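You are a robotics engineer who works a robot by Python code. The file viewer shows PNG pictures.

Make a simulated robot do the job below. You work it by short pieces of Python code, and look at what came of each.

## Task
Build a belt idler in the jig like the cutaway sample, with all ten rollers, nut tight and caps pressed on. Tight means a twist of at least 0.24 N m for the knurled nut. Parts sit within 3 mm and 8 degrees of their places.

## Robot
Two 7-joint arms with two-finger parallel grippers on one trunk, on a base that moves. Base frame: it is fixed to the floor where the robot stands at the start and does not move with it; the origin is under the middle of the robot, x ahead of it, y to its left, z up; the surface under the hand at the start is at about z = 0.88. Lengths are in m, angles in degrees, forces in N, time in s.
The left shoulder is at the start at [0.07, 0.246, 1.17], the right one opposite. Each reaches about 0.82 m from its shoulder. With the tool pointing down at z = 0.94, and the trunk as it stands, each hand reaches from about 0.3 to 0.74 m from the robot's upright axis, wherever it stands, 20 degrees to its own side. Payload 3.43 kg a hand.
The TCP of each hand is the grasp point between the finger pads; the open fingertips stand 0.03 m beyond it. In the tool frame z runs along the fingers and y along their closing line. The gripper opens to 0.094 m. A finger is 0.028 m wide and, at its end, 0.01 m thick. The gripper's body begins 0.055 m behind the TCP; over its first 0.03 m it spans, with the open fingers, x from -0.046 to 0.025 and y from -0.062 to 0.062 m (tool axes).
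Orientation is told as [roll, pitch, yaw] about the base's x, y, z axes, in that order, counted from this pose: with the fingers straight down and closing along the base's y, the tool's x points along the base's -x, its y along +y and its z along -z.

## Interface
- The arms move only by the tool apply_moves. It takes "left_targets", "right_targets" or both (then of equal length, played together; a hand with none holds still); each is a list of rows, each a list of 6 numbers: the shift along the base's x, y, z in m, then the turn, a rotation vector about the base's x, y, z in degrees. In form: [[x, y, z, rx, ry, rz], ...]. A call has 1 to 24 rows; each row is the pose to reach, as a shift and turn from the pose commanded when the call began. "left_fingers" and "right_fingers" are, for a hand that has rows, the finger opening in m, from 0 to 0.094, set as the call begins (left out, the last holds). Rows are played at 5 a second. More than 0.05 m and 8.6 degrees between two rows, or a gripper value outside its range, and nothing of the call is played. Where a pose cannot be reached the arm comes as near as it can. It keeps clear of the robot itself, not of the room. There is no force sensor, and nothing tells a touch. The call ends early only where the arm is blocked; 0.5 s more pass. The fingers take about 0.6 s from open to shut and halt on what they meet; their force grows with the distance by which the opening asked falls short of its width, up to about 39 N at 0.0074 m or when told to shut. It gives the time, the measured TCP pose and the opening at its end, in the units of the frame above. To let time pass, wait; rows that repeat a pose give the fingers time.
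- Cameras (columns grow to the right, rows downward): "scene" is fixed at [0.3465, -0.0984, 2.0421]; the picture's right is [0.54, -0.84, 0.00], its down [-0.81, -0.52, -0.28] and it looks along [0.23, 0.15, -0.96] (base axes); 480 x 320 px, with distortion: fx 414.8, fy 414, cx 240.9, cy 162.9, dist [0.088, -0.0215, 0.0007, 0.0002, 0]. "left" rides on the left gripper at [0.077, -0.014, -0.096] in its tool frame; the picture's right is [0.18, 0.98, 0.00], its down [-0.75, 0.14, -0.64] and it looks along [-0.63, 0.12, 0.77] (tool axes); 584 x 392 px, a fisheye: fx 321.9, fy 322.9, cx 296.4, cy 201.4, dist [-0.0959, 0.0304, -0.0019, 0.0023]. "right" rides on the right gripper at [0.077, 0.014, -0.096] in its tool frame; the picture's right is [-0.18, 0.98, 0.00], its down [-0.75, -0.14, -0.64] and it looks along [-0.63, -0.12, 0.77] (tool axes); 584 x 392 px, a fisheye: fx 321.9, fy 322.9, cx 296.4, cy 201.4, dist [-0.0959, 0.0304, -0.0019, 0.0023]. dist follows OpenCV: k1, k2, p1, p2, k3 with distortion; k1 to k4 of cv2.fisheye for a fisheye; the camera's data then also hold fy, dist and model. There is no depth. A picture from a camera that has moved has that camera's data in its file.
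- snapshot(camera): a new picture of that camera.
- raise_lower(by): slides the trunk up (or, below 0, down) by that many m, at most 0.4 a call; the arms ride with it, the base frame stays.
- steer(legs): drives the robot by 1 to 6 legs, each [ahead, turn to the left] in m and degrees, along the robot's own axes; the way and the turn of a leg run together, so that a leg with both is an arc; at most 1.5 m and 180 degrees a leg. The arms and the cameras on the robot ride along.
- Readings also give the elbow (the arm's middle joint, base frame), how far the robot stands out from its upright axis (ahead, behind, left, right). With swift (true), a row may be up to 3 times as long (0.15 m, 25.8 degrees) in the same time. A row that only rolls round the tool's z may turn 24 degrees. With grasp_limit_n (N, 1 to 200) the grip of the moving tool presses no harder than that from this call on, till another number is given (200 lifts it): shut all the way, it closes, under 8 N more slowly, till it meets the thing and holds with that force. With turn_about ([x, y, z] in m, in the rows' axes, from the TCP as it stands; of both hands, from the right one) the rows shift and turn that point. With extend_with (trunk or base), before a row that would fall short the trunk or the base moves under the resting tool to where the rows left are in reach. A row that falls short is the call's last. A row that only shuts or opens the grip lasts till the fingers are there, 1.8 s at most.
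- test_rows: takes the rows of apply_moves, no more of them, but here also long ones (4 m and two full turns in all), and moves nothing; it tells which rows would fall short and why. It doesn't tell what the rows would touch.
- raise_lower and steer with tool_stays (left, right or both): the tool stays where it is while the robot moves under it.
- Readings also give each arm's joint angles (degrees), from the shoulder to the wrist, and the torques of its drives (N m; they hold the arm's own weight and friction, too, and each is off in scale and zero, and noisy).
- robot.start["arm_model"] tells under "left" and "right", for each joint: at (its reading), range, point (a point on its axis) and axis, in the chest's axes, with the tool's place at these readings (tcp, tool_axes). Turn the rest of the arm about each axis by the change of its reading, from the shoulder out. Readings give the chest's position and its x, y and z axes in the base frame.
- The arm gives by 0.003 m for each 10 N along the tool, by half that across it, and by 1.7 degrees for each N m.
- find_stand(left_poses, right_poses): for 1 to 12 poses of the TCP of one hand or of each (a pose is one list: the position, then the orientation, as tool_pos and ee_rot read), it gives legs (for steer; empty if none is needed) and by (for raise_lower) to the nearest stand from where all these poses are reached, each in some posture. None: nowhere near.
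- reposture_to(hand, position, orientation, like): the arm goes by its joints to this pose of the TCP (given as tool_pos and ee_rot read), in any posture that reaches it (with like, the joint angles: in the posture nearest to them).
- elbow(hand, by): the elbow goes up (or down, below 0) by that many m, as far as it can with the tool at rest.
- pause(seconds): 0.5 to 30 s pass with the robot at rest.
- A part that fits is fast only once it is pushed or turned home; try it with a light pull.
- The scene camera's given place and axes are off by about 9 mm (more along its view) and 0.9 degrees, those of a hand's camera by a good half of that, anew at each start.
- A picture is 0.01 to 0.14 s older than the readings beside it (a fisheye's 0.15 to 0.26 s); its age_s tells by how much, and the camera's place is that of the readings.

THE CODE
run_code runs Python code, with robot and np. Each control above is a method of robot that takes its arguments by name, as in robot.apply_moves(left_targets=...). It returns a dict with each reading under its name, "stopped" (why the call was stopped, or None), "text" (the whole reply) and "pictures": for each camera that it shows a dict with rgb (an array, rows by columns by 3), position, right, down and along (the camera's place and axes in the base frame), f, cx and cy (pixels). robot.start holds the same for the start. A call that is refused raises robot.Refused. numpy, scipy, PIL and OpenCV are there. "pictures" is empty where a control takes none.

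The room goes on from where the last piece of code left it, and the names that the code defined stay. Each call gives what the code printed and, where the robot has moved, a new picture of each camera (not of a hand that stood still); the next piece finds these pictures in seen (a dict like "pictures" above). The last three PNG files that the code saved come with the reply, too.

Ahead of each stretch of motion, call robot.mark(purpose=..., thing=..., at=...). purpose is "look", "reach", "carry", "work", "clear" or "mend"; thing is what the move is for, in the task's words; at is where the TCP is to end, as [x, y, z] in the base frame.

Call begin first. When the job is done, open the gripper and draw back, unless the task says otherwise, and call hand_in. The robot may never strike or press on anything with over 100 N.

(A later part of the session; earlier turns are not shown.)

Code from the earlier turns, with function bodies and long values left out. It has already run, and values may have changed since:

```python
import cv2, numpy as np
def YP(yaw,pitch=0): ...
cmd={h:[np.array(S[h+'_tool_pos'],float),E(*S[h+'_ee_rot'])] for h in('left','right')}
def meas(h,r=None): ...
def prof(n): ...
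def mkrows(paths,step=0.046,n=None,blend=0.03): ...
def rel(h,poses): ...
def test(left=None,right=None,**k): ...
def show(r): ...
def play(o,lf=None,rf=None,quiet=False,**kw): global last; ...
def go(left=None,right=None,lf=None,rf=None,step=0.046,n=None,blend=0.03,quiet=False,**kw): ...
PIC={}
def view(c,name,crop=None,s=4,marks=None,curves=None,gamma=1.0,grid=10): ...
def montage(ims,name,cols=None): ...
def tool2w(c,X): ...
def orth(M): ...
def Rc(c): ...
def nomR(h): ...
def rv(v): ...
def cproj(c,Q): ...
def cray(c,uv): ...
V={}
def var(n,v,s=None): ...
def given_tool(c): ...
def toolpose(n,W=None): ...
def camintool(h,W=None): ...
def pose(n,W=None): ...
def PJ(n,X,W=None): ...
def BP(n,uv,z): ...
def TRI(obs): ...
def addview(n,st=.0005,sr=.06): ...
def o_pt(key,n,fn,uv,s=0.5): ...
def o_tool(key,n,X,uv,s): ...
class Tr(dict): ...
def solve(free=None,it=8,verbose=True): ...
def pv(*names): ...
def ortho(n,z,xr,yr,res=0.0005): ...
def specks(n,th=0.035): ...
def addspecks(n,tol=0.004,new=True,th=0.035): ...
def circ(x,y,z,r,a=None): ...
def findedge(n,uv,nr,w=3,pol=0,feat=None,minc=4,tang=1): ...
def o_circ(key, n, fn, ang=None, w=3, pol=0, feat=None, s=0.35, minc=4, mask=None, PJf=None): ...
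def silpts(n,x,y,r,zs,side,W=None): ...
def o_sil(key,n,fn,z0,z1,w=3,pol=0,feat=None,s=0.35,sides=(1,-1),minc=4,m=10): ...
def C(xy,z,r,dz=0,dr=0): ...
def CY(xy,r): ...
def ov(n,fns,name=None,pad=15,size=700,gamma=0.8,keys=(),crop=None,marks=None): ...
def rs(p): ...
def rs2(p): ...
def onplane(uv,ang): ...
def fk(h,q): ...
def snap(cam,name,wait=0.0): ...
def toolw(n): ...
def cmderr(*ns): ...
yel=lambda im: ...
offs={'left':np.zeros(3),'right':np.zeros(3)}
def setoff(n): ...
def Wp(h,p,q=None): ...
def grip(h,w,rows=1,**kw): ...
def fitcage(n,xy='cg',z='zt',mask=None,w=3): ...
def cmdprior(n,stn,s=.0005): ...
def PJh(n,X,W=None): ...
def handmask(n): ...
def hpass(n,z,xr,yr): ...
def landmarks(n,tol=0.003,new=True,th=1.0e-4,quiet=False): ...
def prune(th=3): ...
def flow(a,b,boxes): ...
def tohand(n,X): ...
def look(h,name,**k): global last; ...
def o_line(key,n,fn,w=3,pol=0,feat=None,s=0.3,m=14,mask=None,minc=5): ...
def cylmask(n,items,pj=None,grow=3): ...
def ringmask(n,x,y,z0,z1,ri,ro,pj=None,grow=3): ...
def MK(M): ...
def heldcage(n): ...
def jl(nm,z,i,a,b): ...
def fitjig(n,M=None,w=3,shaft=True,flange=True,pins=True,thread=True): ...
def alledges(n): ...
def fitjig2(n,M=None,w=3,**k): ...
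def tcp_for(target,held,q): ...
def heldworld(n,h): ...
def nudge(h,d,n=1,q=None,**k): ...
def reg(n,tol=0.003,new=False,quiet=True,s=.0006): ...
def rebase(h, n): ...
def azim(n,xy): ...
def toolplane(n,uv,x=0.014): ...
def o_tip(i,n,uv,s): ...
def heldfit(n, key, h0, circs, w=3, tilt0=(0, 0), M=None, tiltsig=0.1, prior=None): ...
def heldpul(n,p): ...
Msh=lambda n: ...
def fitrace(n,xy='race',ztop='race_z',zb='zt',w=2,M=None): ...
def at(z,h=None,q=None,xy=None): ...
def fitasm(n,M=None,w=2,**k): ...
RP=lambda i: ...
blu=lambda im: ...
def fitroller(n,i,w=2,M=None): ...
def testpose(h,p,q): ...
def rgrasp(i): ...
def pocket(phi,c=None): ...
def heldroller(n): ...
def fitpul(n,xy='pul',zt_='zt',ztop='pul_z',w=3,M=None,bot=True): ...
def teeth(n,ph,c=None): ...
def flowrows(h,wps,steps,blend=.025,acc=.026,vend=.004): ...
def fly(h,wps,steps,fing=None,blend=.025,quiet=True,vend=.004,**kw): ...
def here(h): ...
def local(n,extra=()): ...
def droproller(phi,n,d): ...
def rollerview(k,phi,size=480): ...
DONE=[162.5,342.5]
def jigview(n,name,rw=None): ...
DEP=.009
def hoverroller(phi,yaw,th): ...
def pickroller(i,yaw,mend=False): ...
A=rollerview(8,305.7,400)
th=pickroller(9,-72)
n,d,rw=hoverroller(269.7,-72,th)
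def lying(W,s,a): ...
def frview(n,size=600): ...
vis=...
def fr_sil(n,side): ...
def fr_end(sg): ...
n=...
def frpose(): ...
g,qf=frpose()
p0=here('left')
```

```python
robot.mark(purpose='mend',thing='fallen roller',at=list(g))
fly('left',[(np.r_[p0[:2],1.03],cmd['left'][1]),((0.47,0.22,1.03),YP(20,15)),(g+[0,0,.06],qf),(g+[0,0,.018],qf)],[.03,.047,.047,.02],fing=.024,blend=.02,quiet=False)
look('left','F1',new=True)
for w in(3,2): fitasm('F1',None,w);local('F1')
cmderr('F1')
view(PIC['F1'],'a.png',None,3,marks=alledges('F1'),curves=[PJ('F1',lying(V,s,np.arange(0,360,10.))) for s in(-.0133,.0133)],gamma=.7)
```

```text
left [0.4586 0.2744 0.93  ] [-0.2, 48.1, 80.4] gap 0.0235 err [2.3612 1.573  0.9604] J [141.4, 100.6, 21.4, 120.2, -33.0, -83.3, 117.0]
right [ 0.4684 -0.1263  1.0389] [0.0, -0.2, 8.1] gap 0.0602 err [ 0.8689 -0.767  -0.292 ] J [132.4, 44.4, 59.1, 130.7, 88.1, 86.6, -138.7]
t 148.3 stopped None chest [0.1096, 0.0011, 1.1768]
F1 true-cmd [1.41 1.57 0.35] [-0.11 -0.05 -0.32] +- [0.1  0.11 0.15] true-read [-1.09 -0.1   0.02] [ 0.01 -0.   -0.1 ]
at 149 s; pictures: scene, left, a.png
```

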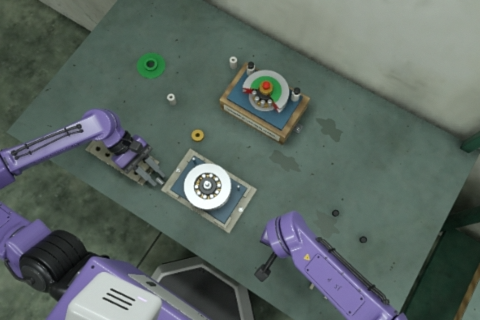

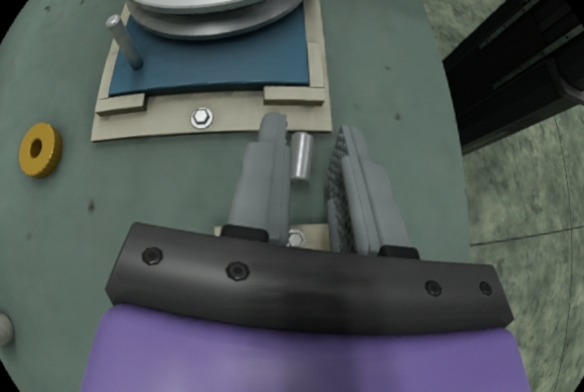

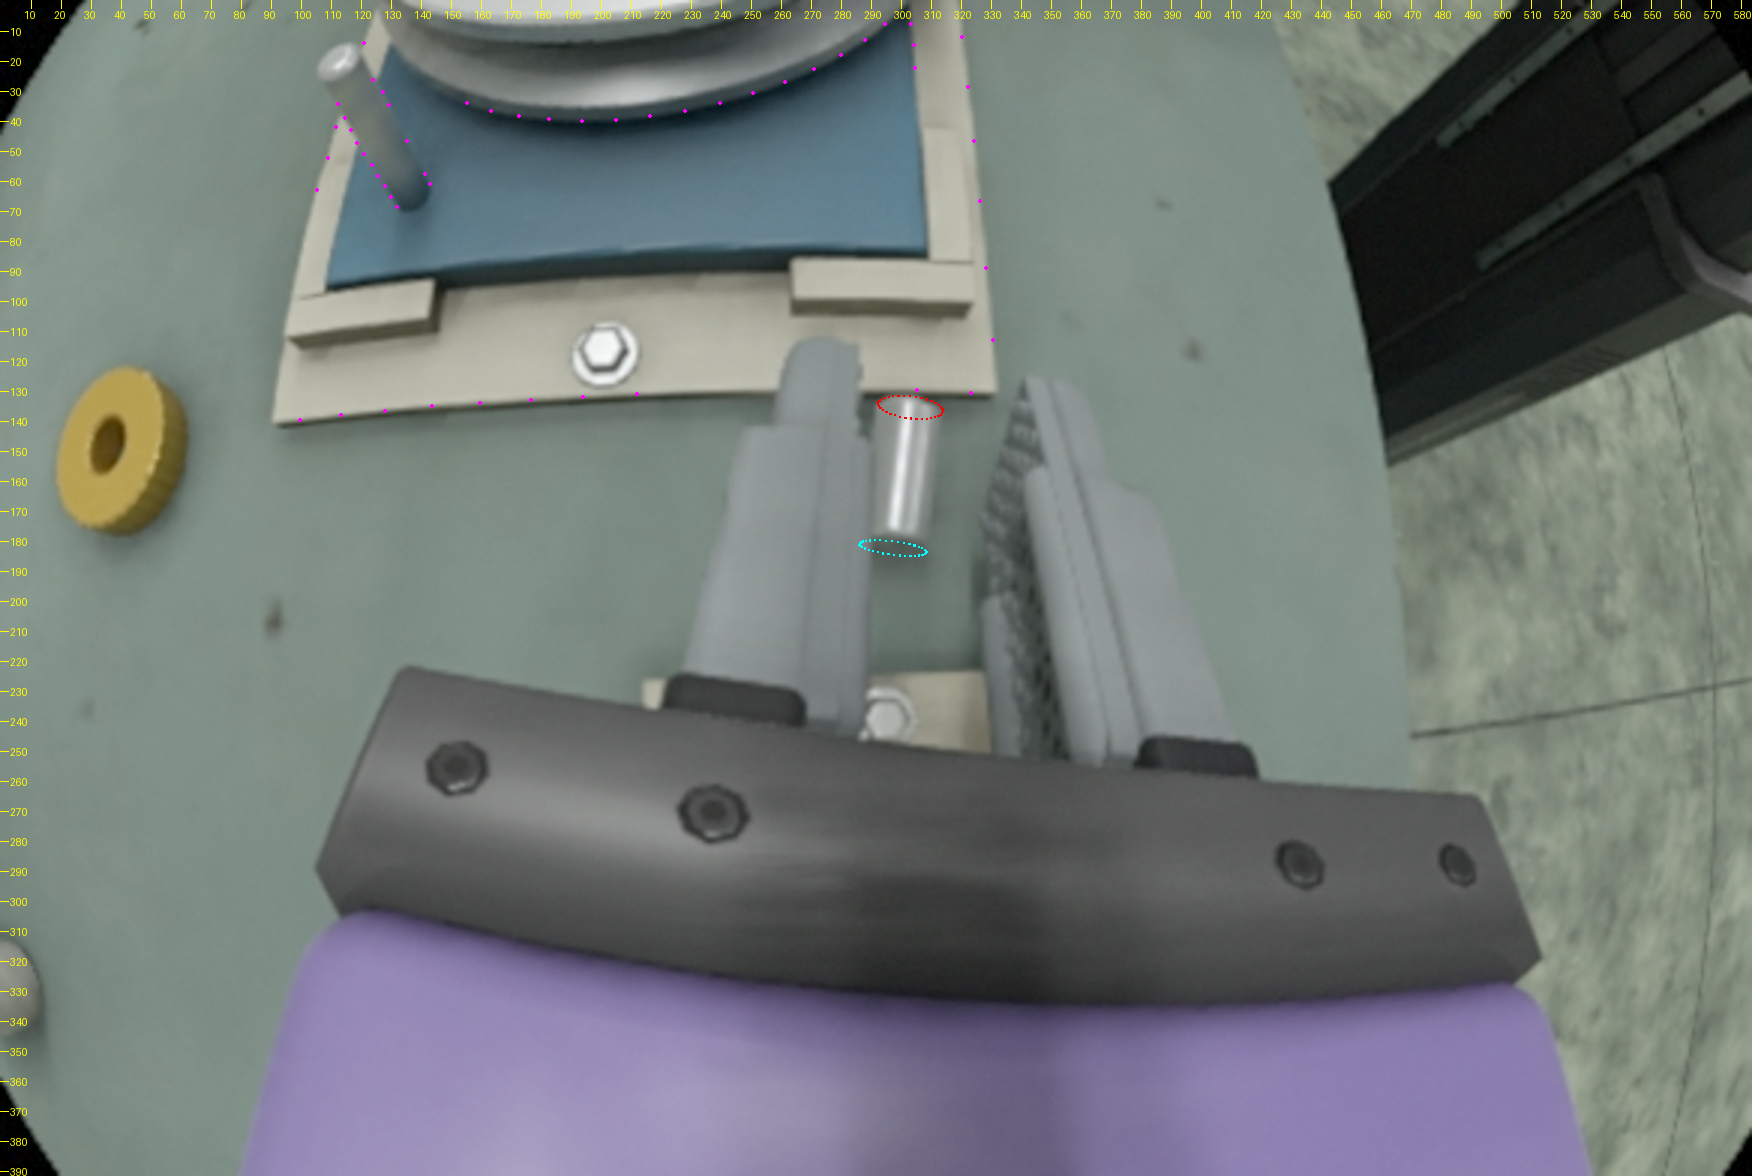

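```python
setoff('F1')
fly('left',[(g+[0,0,.0002],qf)],[.007])
r=grip('left',0.0,rows=2)
snap('left','F2');reg('F2')
for w in(3,2): fitasm('F2',None,w);local('F2')
cmderr('F2')
ends=tohand('F2',np.array([fr_end(1)(V),fr_end(-1)(V)]));print('ends in hand',ends*1000,'corner height',(heldworld('F2',[.014,0,-.03])[2]-V['zt'])*1000)
view(PIC['F2'],'a.png',(255,95,365,215),8,curves=[PJ('F2',lying(V,s,np.arange(0,360,10.))) for s in(-.0133,.0133)],gamma=.7)
```

```text
left offset [1.41 1.57 0.35]
left [0.4584 0.2729 0.9123] [-0.1, 48.2, 80.3] gap 0.0104 err [2.3726 0.7408 0.7058] J [142.3, 98.4, 17.1, 119.0, -33.5, -79.3, 112.9]
right [ 0.4684 -0.1263  1.0389] [0.0, -0.2, 8.0] gap 0.0602 err [ 0.8689 -0.767  -0.292 ] J [132.6, 44.5, 59.2, 130.6, 88.3, 86.8, -138.9]
t 150.6 stopped None chest [0.1108, 0.0008, 1.1761]
F2 true-cmd [1.5  1.69 0.5 ] [-0.08 -0.07 -0.32] +- [0.13 0.1  0.15] true-read [-0.06 -0.41  0.83] [ 0.06  0.01 -0.02]
ends in hand [[ 13.8129   0.0644 -22.9755]
 [ -4.0409  -0.0861 -42.8517]] corner height [1.1668]
at 151 s; pictures: scene, left, a.png
```

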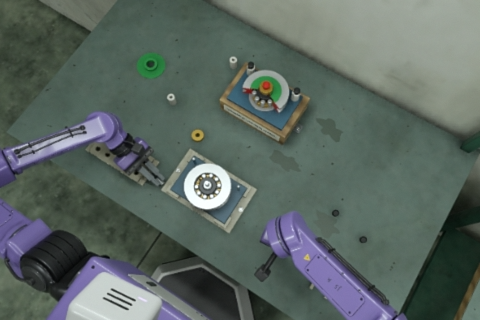

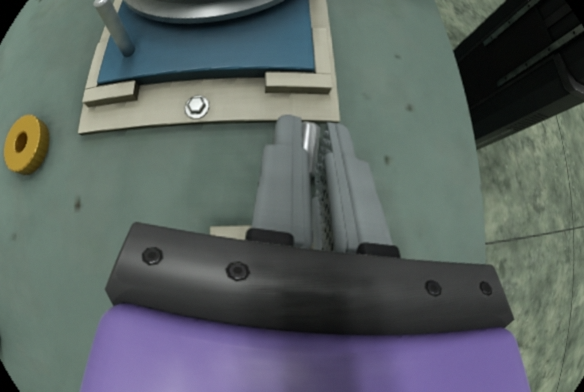

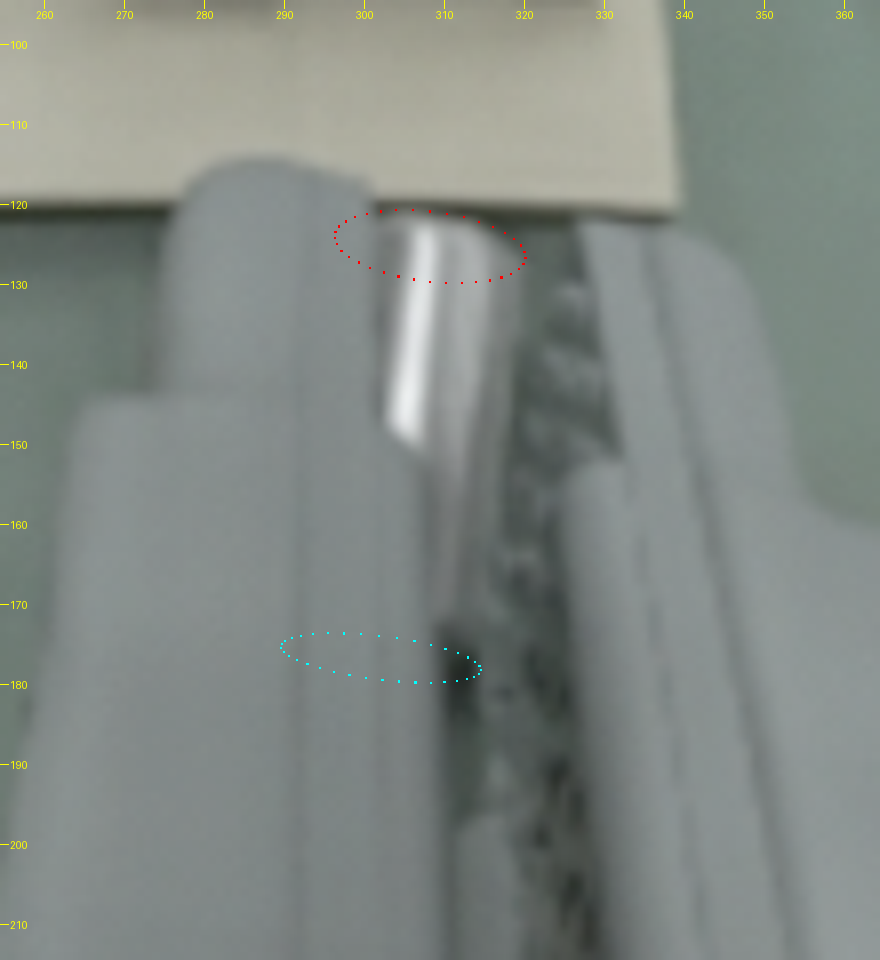

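```python
ax=ends[0]-ends[1];pit=-np.degrees(np.arctan2(ax[0],ax[2]));print(pit)
qs=YP(76,pit);spot=np.array([.555,.43]);offs['left']=np.array([.0013,.0012,.0006])
tg=tcp_for(np.r_[spot,V['zt'][0]+.004],ends[1],qs);print(tg,(qs.apply([-.014,0,-.03])-qs.apply(ends[1]))*1000)
p0=here('left');robot.mark(purpose='mend',thing='fallen roller',at=list(tg))
W_=[(p0+[0,0,.015],qf),(p0+[0,0,.05],qf),(np.r_[tg[:2],.962],qs),(tg,qs)]
r=test(left=[Wp('left',*w) for w in W_])
if 'every row' in r['text']:
    fly('left',W_,[.008,.02,.04,.012],blend=.02,quiet=False)
    look('left','F3',tol=.004,quiet=False);addspecks('F3',.004,False);local('F3');cmderr('F3')
    def heldcyl(n,a,b,r=.006):
        ax=(b-a)/np.linalg.norm(b-a);u=np.cross(ax,[0,1,0]);t=np.radians(np.arange(0,360,10))[:,None]
        return [PJh(n,e+r*(np.cos(t)*u+np.sin(t)*np.array([0,1,0]))) for e in(a,b)]
    view(PIC['F3'],'a.png',(255,95,365,215),8,curves=heldcyl('F3',*ends),gamma=.7)
    print((heldworld('F3',ends[1])-np.r_[spot,V['zt']])*1000)
```

```text
-41.931716378056606
[0.5487 0.4052 0.919 ] [ -3.9536 -15.5011   2.9058]
15 rows: every row is in reach
left [0.5491 0.4052 0.9179] [0.4, -41.8, 75.6] gap 0.0104 err [ 1.6838  1.2471 -0.5411] J [126.9, 56.4, 26.8, 121.3, -87.3, -101.8, 172.3]
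right [ 0.4684 -0.1263  1.0389] [0.0, -0.2, 8.0] gap 0.0602 err [ 0.8689 -0.767  -0.292 ] J [132.6, 44.5, 59.2, 130.6, 88.3, 86.8, -138.9]
t 155.7 stopped None chest [0.1109, 0.0008, 1.1761]
F3 landmarks matched 1 new 0
F3 specks 7 matched 4
F3 true-cmd [0.59 1.01 0.64] [0.1  0.42 0.06] +- [0.27 0.21 0.18] true-read [-0.34  0.13 -0.78] [ 0.13 -0.   -0.04]
[-0.9858 -0.1255  4.0404]
at 156 s; pictures: scene, left, a.png
```

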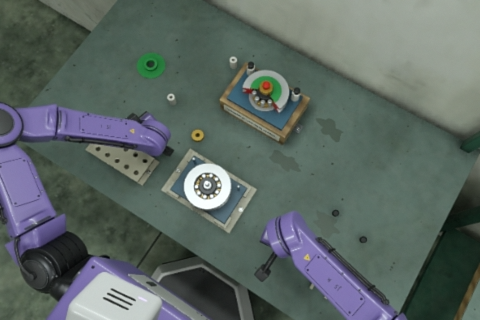

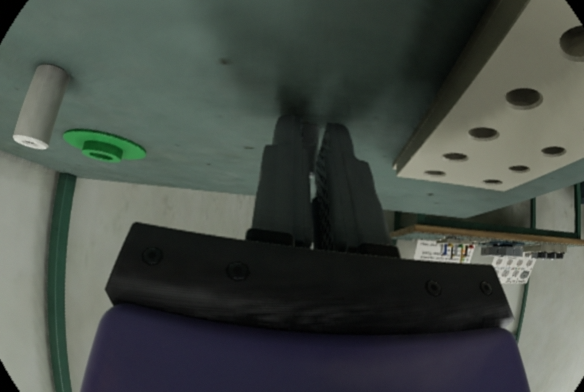

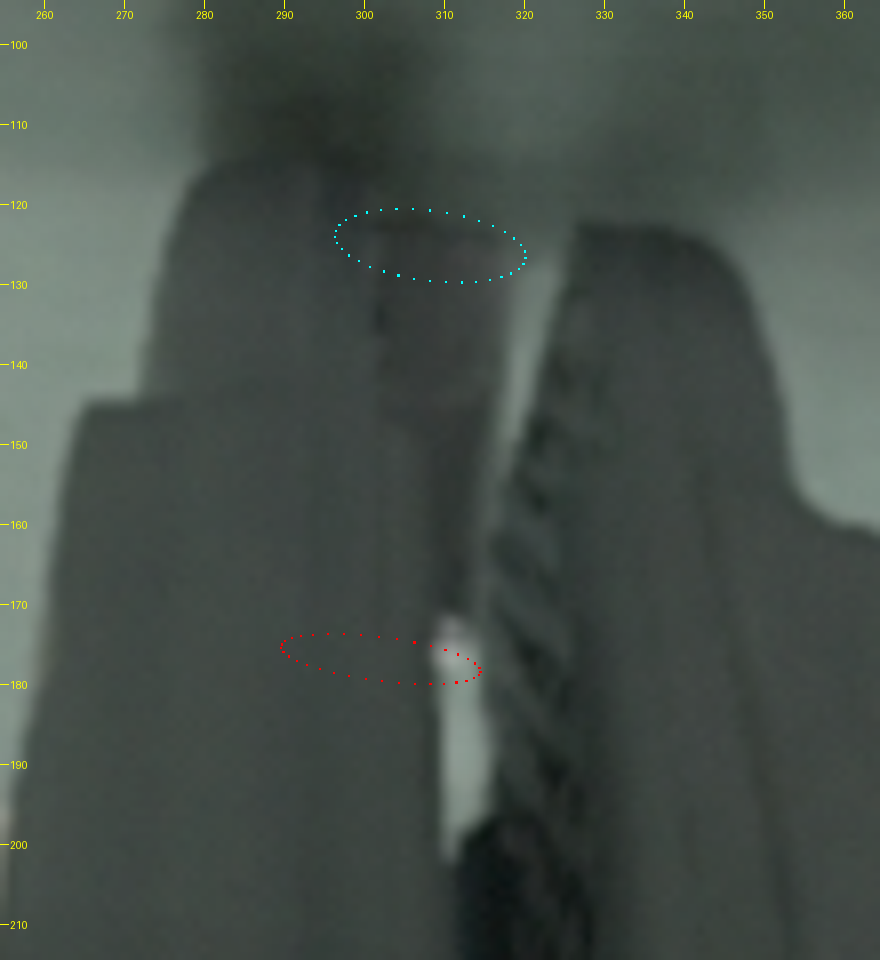

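```python
nudge('left',(0,0,-.0039),n=3,quiet=True)
r=grip('left',0.024,rows=3)
snap('left','F4');reg('F4');addspecks('F4',.004,False);local('F4');cmderr('F4')
b=heldworld('F4',ends[1]);print(b,V['zt'])
view(PIC['F4'],'a.png',(255,95,365,215),8,curves=heldcyl('F4',*ends),gamma=.6)
print(testpose('left',np.r_[pocket(89.7),.967],YP(72))[:400])
```

```text
left [0.5484 0.4041 0.9151] [0.5, -41.8, 75.6] gap 0.0245 err [0.9838 0.1471 0.5589] J [130.8, 49.7, 20.1, 121.1, -86.9, -94.0, 172.3]
right [ 0.4684 -0.1263  1.0389] [0.0, -0.2, 8.0] gap 0.0602 err [ 0.8689 -0.767  -0.292 ] J [132.6, 44.5, 59.2, 130.6, 88.3, 86.8, -138.9]
t 158.3 stopped None chest [0.1109, 0.0009, 1.1765]
F4 specks 6 matched 2
F4 true-cmd [0.61 1.41 1.04] [0.01 0.45 0.05] +- [0.36 0.47 0.3 ] true-read [-1.16 -0.16 -1.6 ] [ 0.02 -0.03  0.03]
[0.554  0.4302 0.881 ] [0.8805]
every row is in reach
at 158 s; pictures: scene, left, a.png
```

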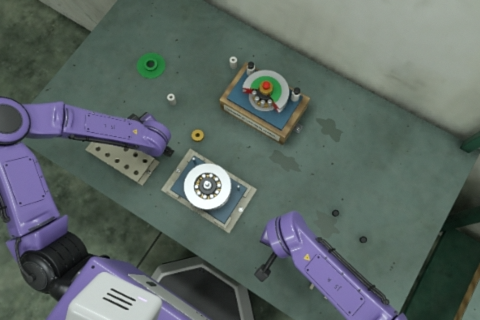

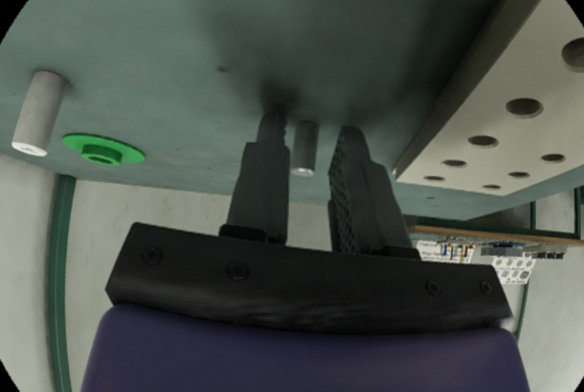

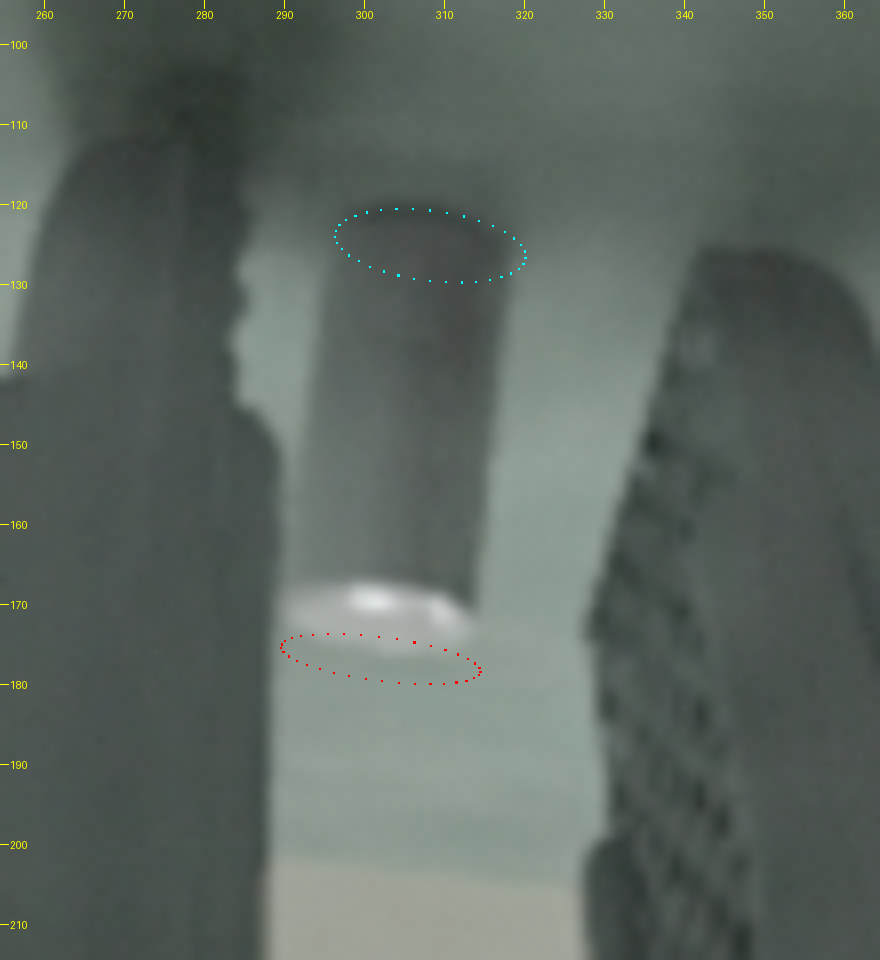

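```python
var('ro10',b[:2]);var('ro10_z',V['zt'][0]+.0255);q=YP(72);offs['left']=np.array([.001,.0011,.0007]);p0=here('left')
g=np.r_[V['ro10'],V['ro10_z'][0]-DEP+.03]
robot.mark(purpose='mend',thing='fallen roller',at=list(g))
fly('left',[(p0+[0,0,.03],qs),(g+[0,0,.03],q),(g+[0,0,.014],q)],[.015,.04,.012],blend=.012,quiet=False)
look('left','F5',new=True);addspecks('F5',.004,False);local('F5');cmderr('F5')
ov('F5',[C('ro10','ro10_z','ro_r'),C('ro10','zt','ro_r')],'a.png',size=800,pad=25,gamma=.6)
```

```text
left [0.5542 0.4301 0.9404] [0.2, 0.0, 71.8] gap 0.0245 err [1.1845 0.9824 0.1384] J [146.6, 76.0, 19.6, 107.3, -57.5, -86.8, 119.9]
right [ 0.4685 -0.1261  1.0389] [0.0, -0.2, 8.0] gap 0.0602 err [ 0.9689 -0.567  -0.292 ] J [132.7, 44.5, 59.2, 130.6, 88.4, 87.0, -139.0]
t 161.0 stopped None chest [0.1105, -0.0006, 1.174]
F5 specks 11 matched 7
F5 true-cmd [0.93 1.01 0.78] [ 0.1   0.14 -0.02] +- [0.08 0.1  0.11] true-read [-0.34  0.05 -0.93] [ 0.02 -0.05 -0.  ]
at 162 s; pictures: scene, left, a.png
```

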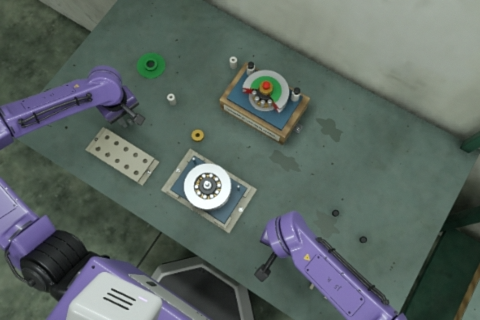

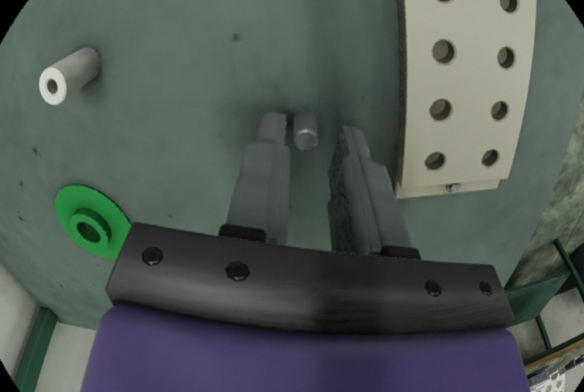

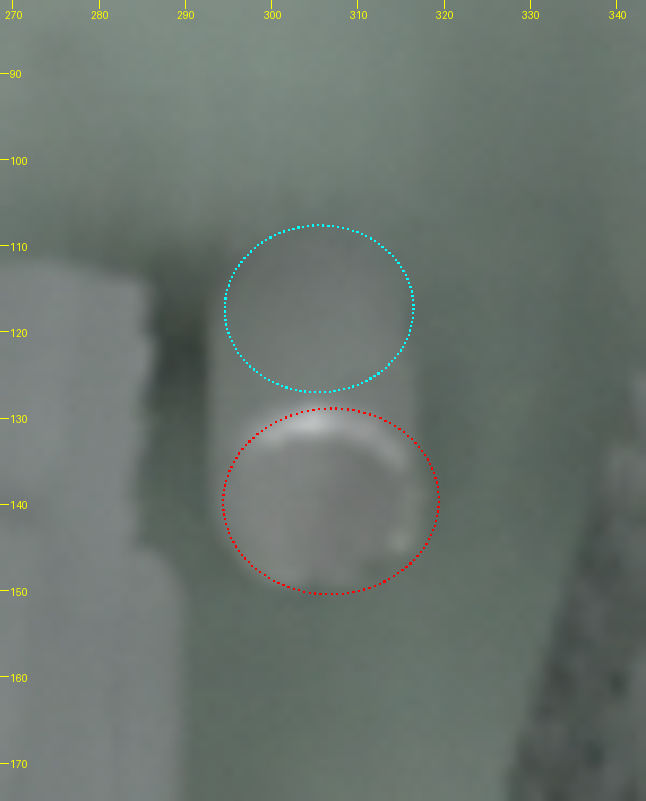

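```python
V['ro10']=BP('F5',np.array([305.5,140.2]),V['ro10_z'][0])[:2];setoff('F5')
g=np.r_[V['ro10'],V['ro10_z'][0]-DEP+.03]
fly('left',[(g,q)],[.009])
r=grip('left',0.004,quiet=True);print(r['left_finger_gap']);snap('left','K10a')
th=np.array([0,0,-.021])
n,d,rw=hoverroller(89.7,72,th)
montage(rollerview(10,89.7,400),'a.png',4);jigview(n,'b.png',rw)
```

```text
left offset [0.93 1.01 0.78]
0.011
gap 0.0104
K10b true-cmd [0.08 1.76 1.18] [ 0.14  0.16 -0.03] +- [0.09 0.12 0.1 ] true-read [-0.83  1.53 -0.96] [-0.04  0.02  0.04]
roller-pocket [-1.5485  0.8769] above [5.5734]
at 167 s; pictures: scene, left, a.png, b.png
```

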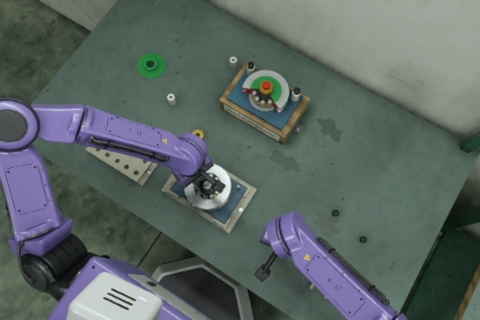

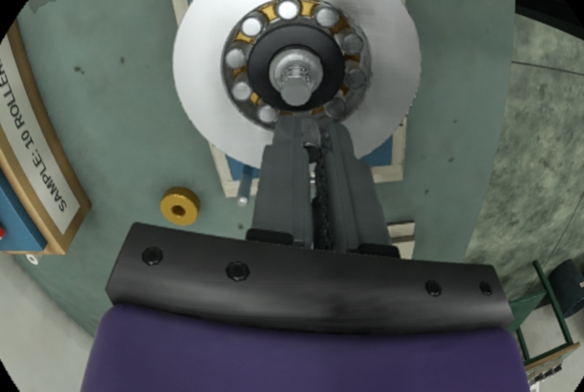

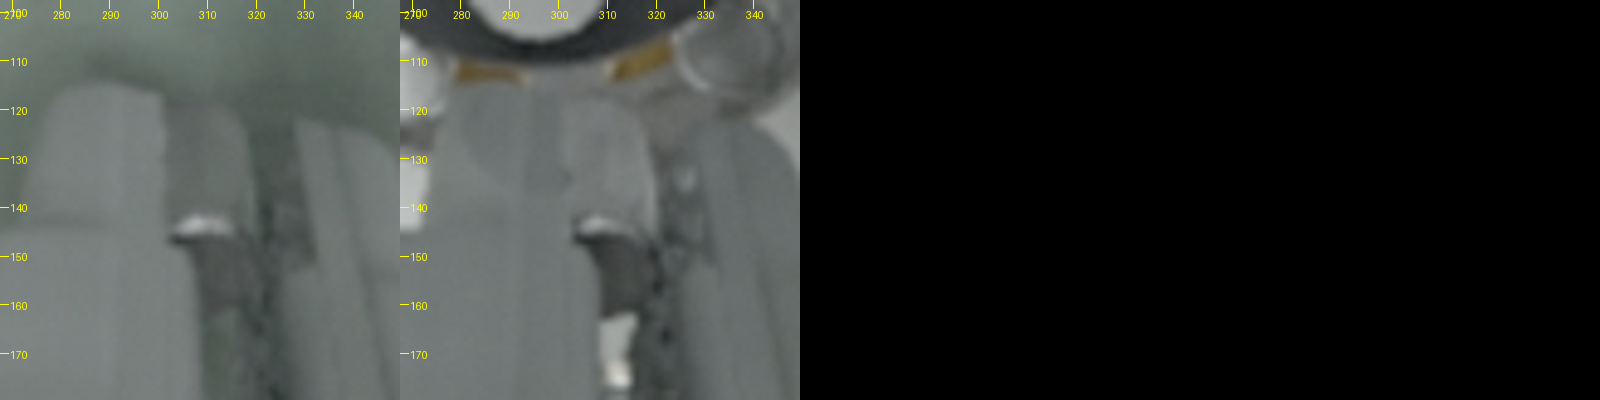

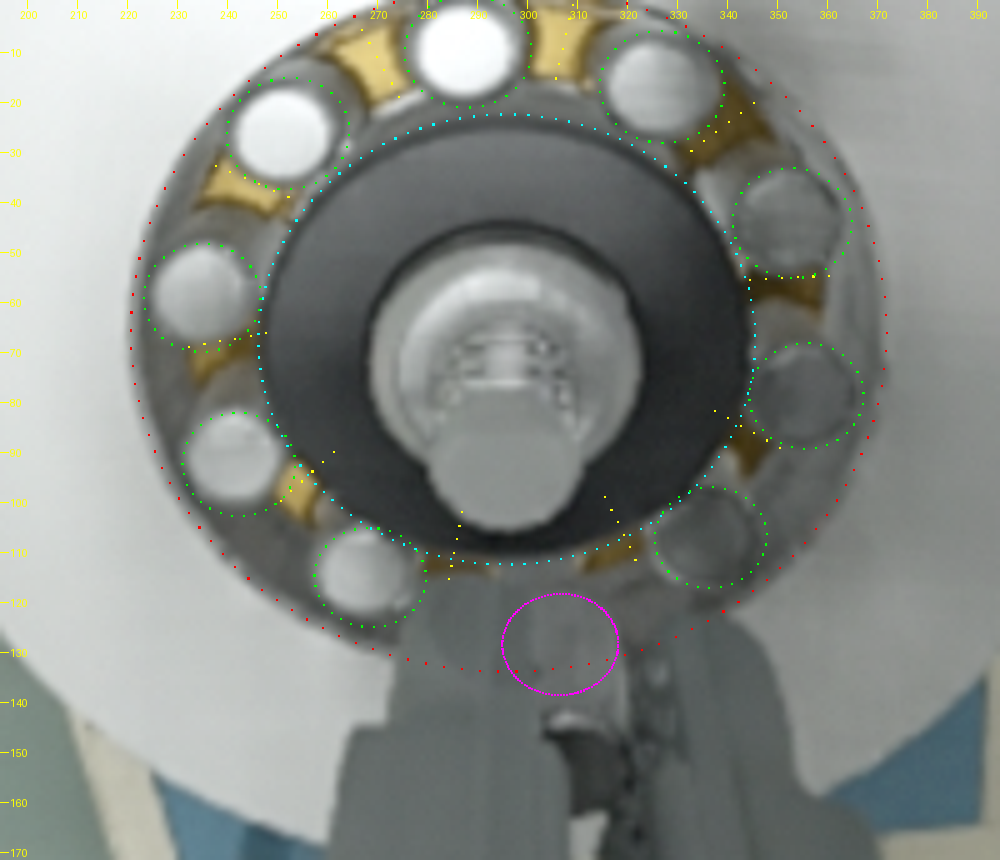

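```python
m=droproller(89.7,n,d*.8);DONE.append(89.7)
montage(rollerview(10,89.7,400),'a.png',4)
print('green top',TRI([('F5',88,232),('F3',100.5,156),('L1',574.5,122.5),('scene0',150.3,63.7)]))
print('sl1 top',TRI([('F5',52.5,86.5),('F3',30.5,142.5),('L1',563.5,73.5),('left0',332.3,156.2),('R17',545,237)]))
print('nut top',TRI([('F1',35.7,147.5),('K10b',178,209.5),('R17',451.5,200.7),('K3b',404.3,214.7)]))
print('sl2 top',TRI([('left0',259.7,237),('scene0',232.7,59.7),('K10b',34,260)]))
```

```text
K10d true-cmd [1.26 1.37 1.22] [0.08 0.23 0.01] +- [0.07 0.09 0.08] true-read [0.48 0.19 0.58] [-0.06 -0.03  0.02]
tcp-pocket [ 0.9979 -0.3276]
green top (array([0.7414, 0.4899, 0.8916]), array([1.7669, 0.9161, 4.6385, 2.3091]))
sl1 top (array([0.6779, 0.3651, 0.9181]), array([0.7554, 0.8411, 0.7427, 0.7702, 2.3238]))
nut top (array([0.6267, 0.2384, 0.8926]), array([0.2224, 0.4605, 0.5594, 0.1406]))
sl2 top (array([0.8788, 0.2754, 0.9182]), array([1.2168, 1.2084, 2.3671]))
at 169 s; pictures: scene, left, a.png
```

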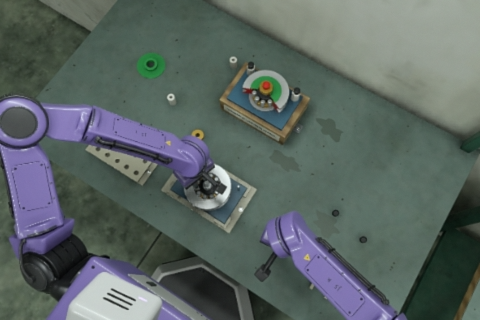

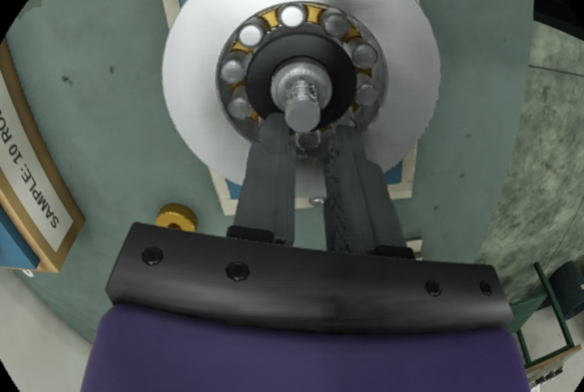

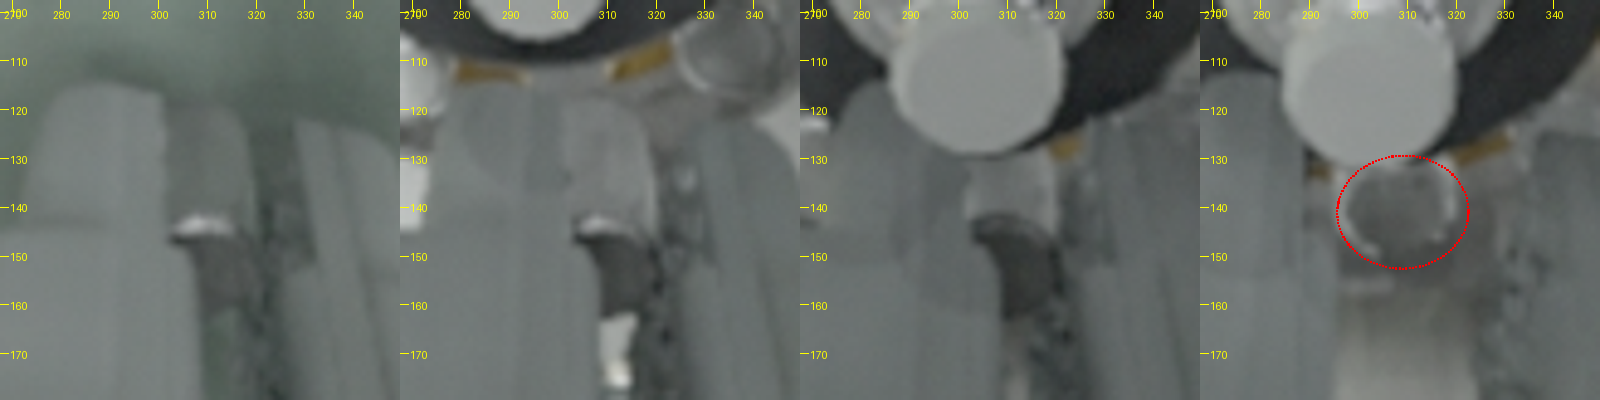

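```python
grn=lambda im:im[...,1]-0.5*(im[...,0]+im[...,2])
var('gr',[.741,.4895]);var('gr_r',.043);var('gr_z',V['zt'][0]+.003,.0007);var('gh_z',V['zt'][0]+.012);var('gh_r',.02);var('gb_r',.013)
def fitgreen(n,xy='gr',zb='zt',zd='gr_z',zh='gh_z',w=3,M=None,hub=True):
    M=handmask(n) if M is None else M|handmask(n);mk=MK(M);a0=azim(n,V[xy])
    o_circ(xy+'_f',n,C(xy,zd,'gr_r'),a0+np.arange(-85,86,5),w=w,pol=-1,feat=grn,mask=mk,s=.5)
    o_circ(xy+'_n',n,C(xy,zb,'gr_r'),a0+180+np.arange(-80,81,5),w=w,pol=-1,feat=grn,mask=mk,s=.5)
    if hub:
        o_circ(xy+'_h',n,C(xy,zh,'gh_r'),a0+180+np.arange(-70,71,10),w=min(w,2),pol=-1,mask=mk,s=.6)
        o_circ(xy+'_b',n,C(xy,zh,'gb_r'),a0+np.arange(-70,71,10),w=min(w,2),pol=1,mask=mk,s=.6)
for w in(4,2):
    for n in('F5','F3','left0'): fitgreen(n,w=w)
    solve(['gr','gr_r','gr_z','gh_z','gh_r','gb_r'],verbose=False)
pv('gr','gr_r','gr_z','gh_z','gh_r','gb_r','zt')
GC=lambda xy='gr',zb='zt',zd='gr_z',zh='gh_z':[C(xy,zd,'gr_r'),C(xy,zh,'gh_r'),C(xy,zh,'gb_r'),C(xy,zd,'gh_r')]
montage([ov(n,GC(),size=600,keys=['gr']) for n in('F5','F3','left0')],'a.png')
for yaw in(0,20):
    print(testpose('left',(.740,.4885,.914),YP(yaw))[:400])
print(testpose('left',(.862,.273,.935),YP(0,-28))[:400])
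```

```text
gr [745.11 492.47] +- [0.17 0.23]
gr_r [43.02] +- [0.2]
gr_z [882.77] +- [0.19]
gh_z [891.22] +- [0.15]
gh_r [20.92] +- [0.36]
gb_r [12.29] +- [0.5]
zt [880.46] +- [0.55]
every row is in reach
every row is in reach
every row is in reach
at 169 s; pictures: scene, a.png
```

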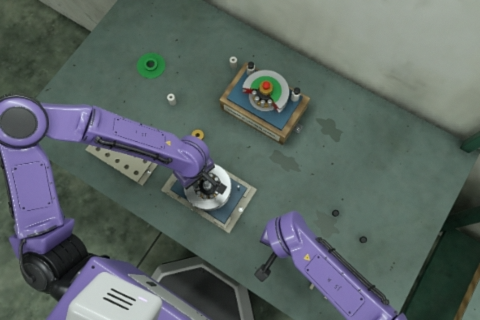

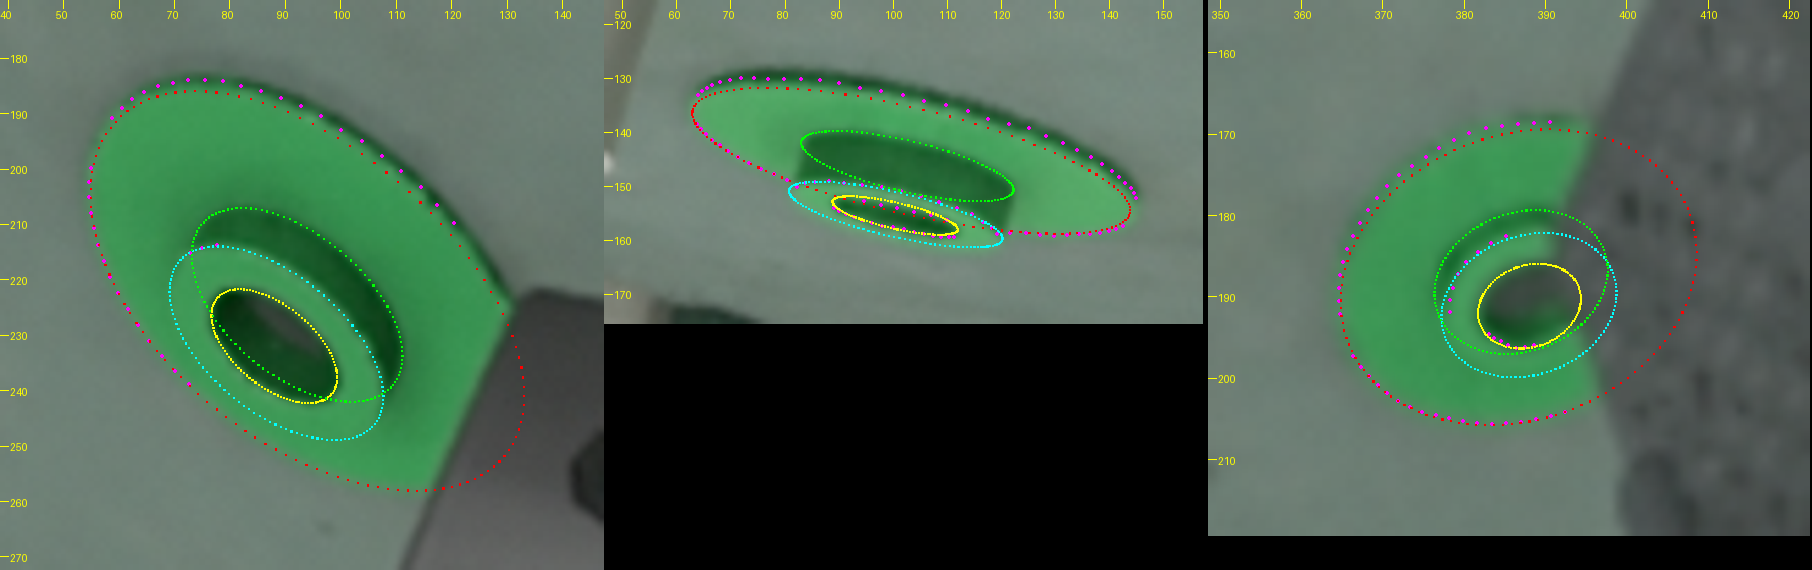

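```python
qg=YP(20,-5);offs['left']=np.array([.001,.0011,.0007]);p0=here('left')
def greengrasp(): return np.r_[V['gr'],V['zt'][0]+.003+.0022]-qg.apply([0,0,-.03])
g=greengrasp();robot.mark(purpose='reach',thing='green cover',at=list(g))
W_=[(np.r_[p0[:2],1.018],cmd['left'][1]),(g*[1,1,0]+[-.03,-.04,1.0],qg),(g+[0,0,.05],qg),(g+[0,0,.022],qg)]
r=test(left=[Wp('left',*w) for w in W_]+[Wp('left',g,qg)])
if 'every row' in r['text']:
    fly('left',W_,[.03,.047,.035,.016],fing=.056,blend=.025,quiet=False)
    look('left','G1',new=True,quiet=False);addspecks('G1',.005,False)
    for w in(5,3,2): fitgreen('G1',w=w);solve(['v_G1','gr','gr_r','gr_z','gh_z','gh_r','gb_r'],verbose=False)
    cmderr('G1');pv('gr','gr_r','gr_z','gh_z','gh_r','gb_r','zt')
    ov('G1',GC(),'a.png',size=1100,keys=['gr'])
```

```text
13 rows: every row is in reach
left [0.743  0.4924 0.9373] [0.0, -5.0, 19.7] gap 0.0565 err [1.3507 1.9236 0.4525] J [101.7, 43.9, 50.7, 45.5, -38.8, -82.8, 38.7]
right [ 0.4686 -0.1262  1.0388] [0.0, -0.2, 8.0] gap 0.0602 err [ 1.0689 -0.667  -0.392 ] J [132.7, 44.5, 59.3, 130.6, 88.4, 87.0, -139.0]
t 172.1 stopped None chest [0.1108, -0.0007, 1.1746]
G1 landmarks matched 2 new 12
G1 specks 12 matched 7
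G1 true-cmd [1.24 1.56 0.87] [-0.04 -0.09 -0.52] +- [0.12 0.11 0.14] true-read [-0.55  0.11 -0.4 ] [-0.05  0.08 -0.1 ]
gr [744.61 492.27] +- [0.12 0.11]
gr_r [43.42] +- [0.09]
gr_z [882.75] +- [0.15]
gh_z [891.26] +- [0.12]
gh_r [20.96] +- [0.12]
gb_r [12.7] +- [0.14]
zt [880.46] +- [0.55]
at 173 s; pictures: scene, left, a.png
```

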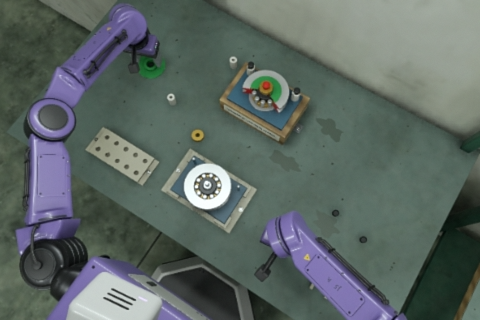

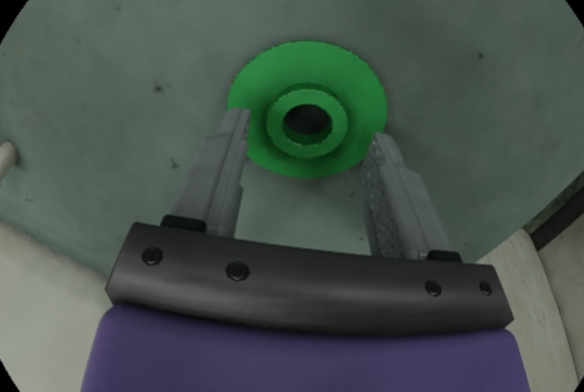

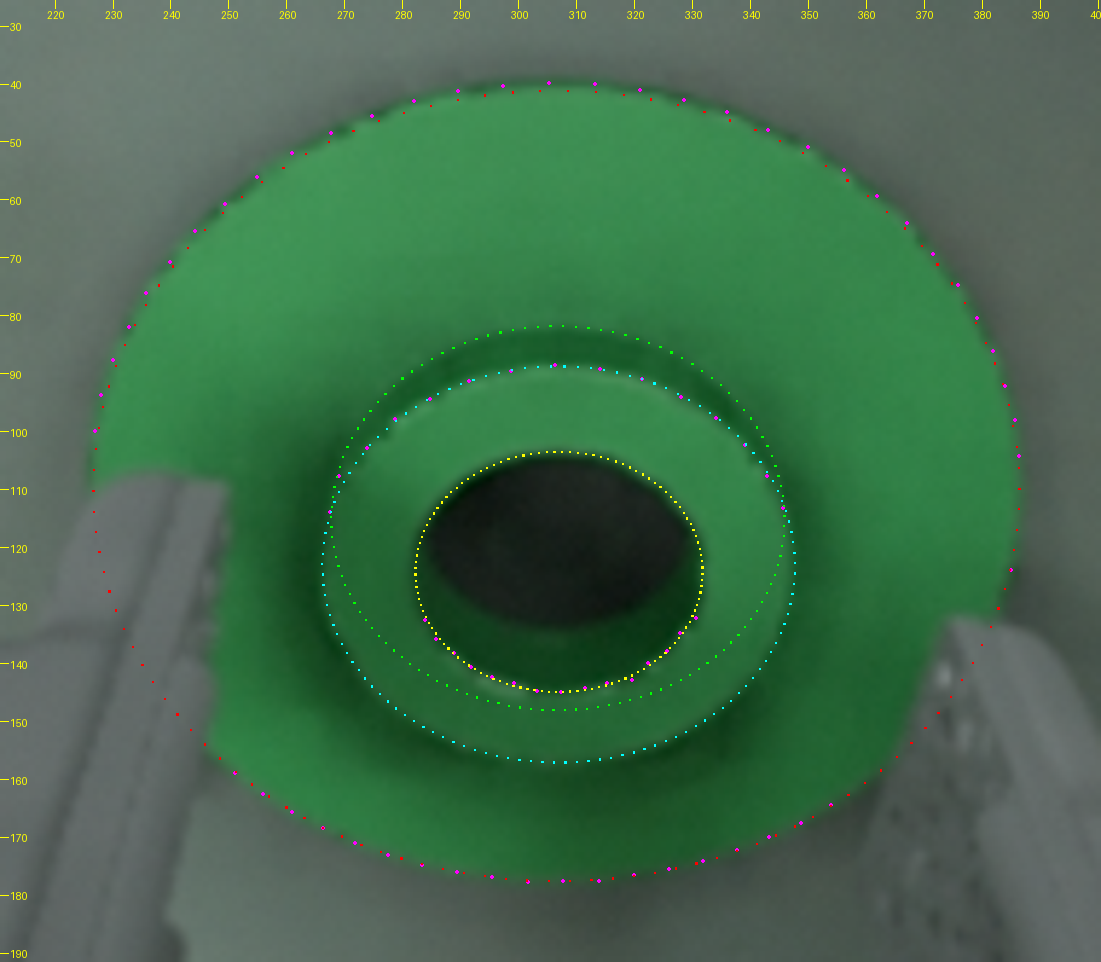

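```python
setoff('G1');g=np.r_[V['gr'],V['zt'][0]+.0046]-qg.apply([0,0,-.03])
fly('left',[(g,qg)],[.009])
r=grip('left',0.0,rows=2)
snap('left','G2');reg('G2',new=False);addspecks('G2',.004,False);var('gr2',V['gr'])
for w in(4,2): fitgreen('G2','gr2',w=w);local('G2',['gr2'])
cmderr('G2');hg=tohand('G2',np.r_[V['gr2'],V['zt']])[0];print('held',hg*1000,(V['gr2']-V['gr'])*1000)
ov('G2',GC('gr2'),'a.png',size=1000,keys=['gr2'])
```

```text
left offset [1.24 1.56 0.87]
left [0.7424 0.49   0.9141] [0.0, -5.1, 19.7] gap 0.0406 err [1.4856 0.1922 0.0198] J [99.0, 43.0, 50.2, 44.5, -38.9, -79.7, 37.1]
right [ 0.4684 -0.1262  1.0389] [0.0, -0.2, 8.0] gap 0.0602 err [ 0.8689 -0.667  -0.292 ] J [132.7, 44.5, 59.3, 130.6, 88.4, 87.0, -139.0]
t 174.5 stopped None chest [0.1105, -0.0008, 1.1746]
G2 specks 9 matched 7
G2 true-cmd [1.5  0.88 0.13] [-0.05 -0.1  -0.42] +- [0.11 0.11 0.1 ] true-read [-0.18 -0.05 -0.7 ] [-0.    0.03 -0.08]
held [ -0.888   -0.0069 -33.8045] [-0.1876 -0.9167]
at 175 s; pictures: scene, left, a.png
```

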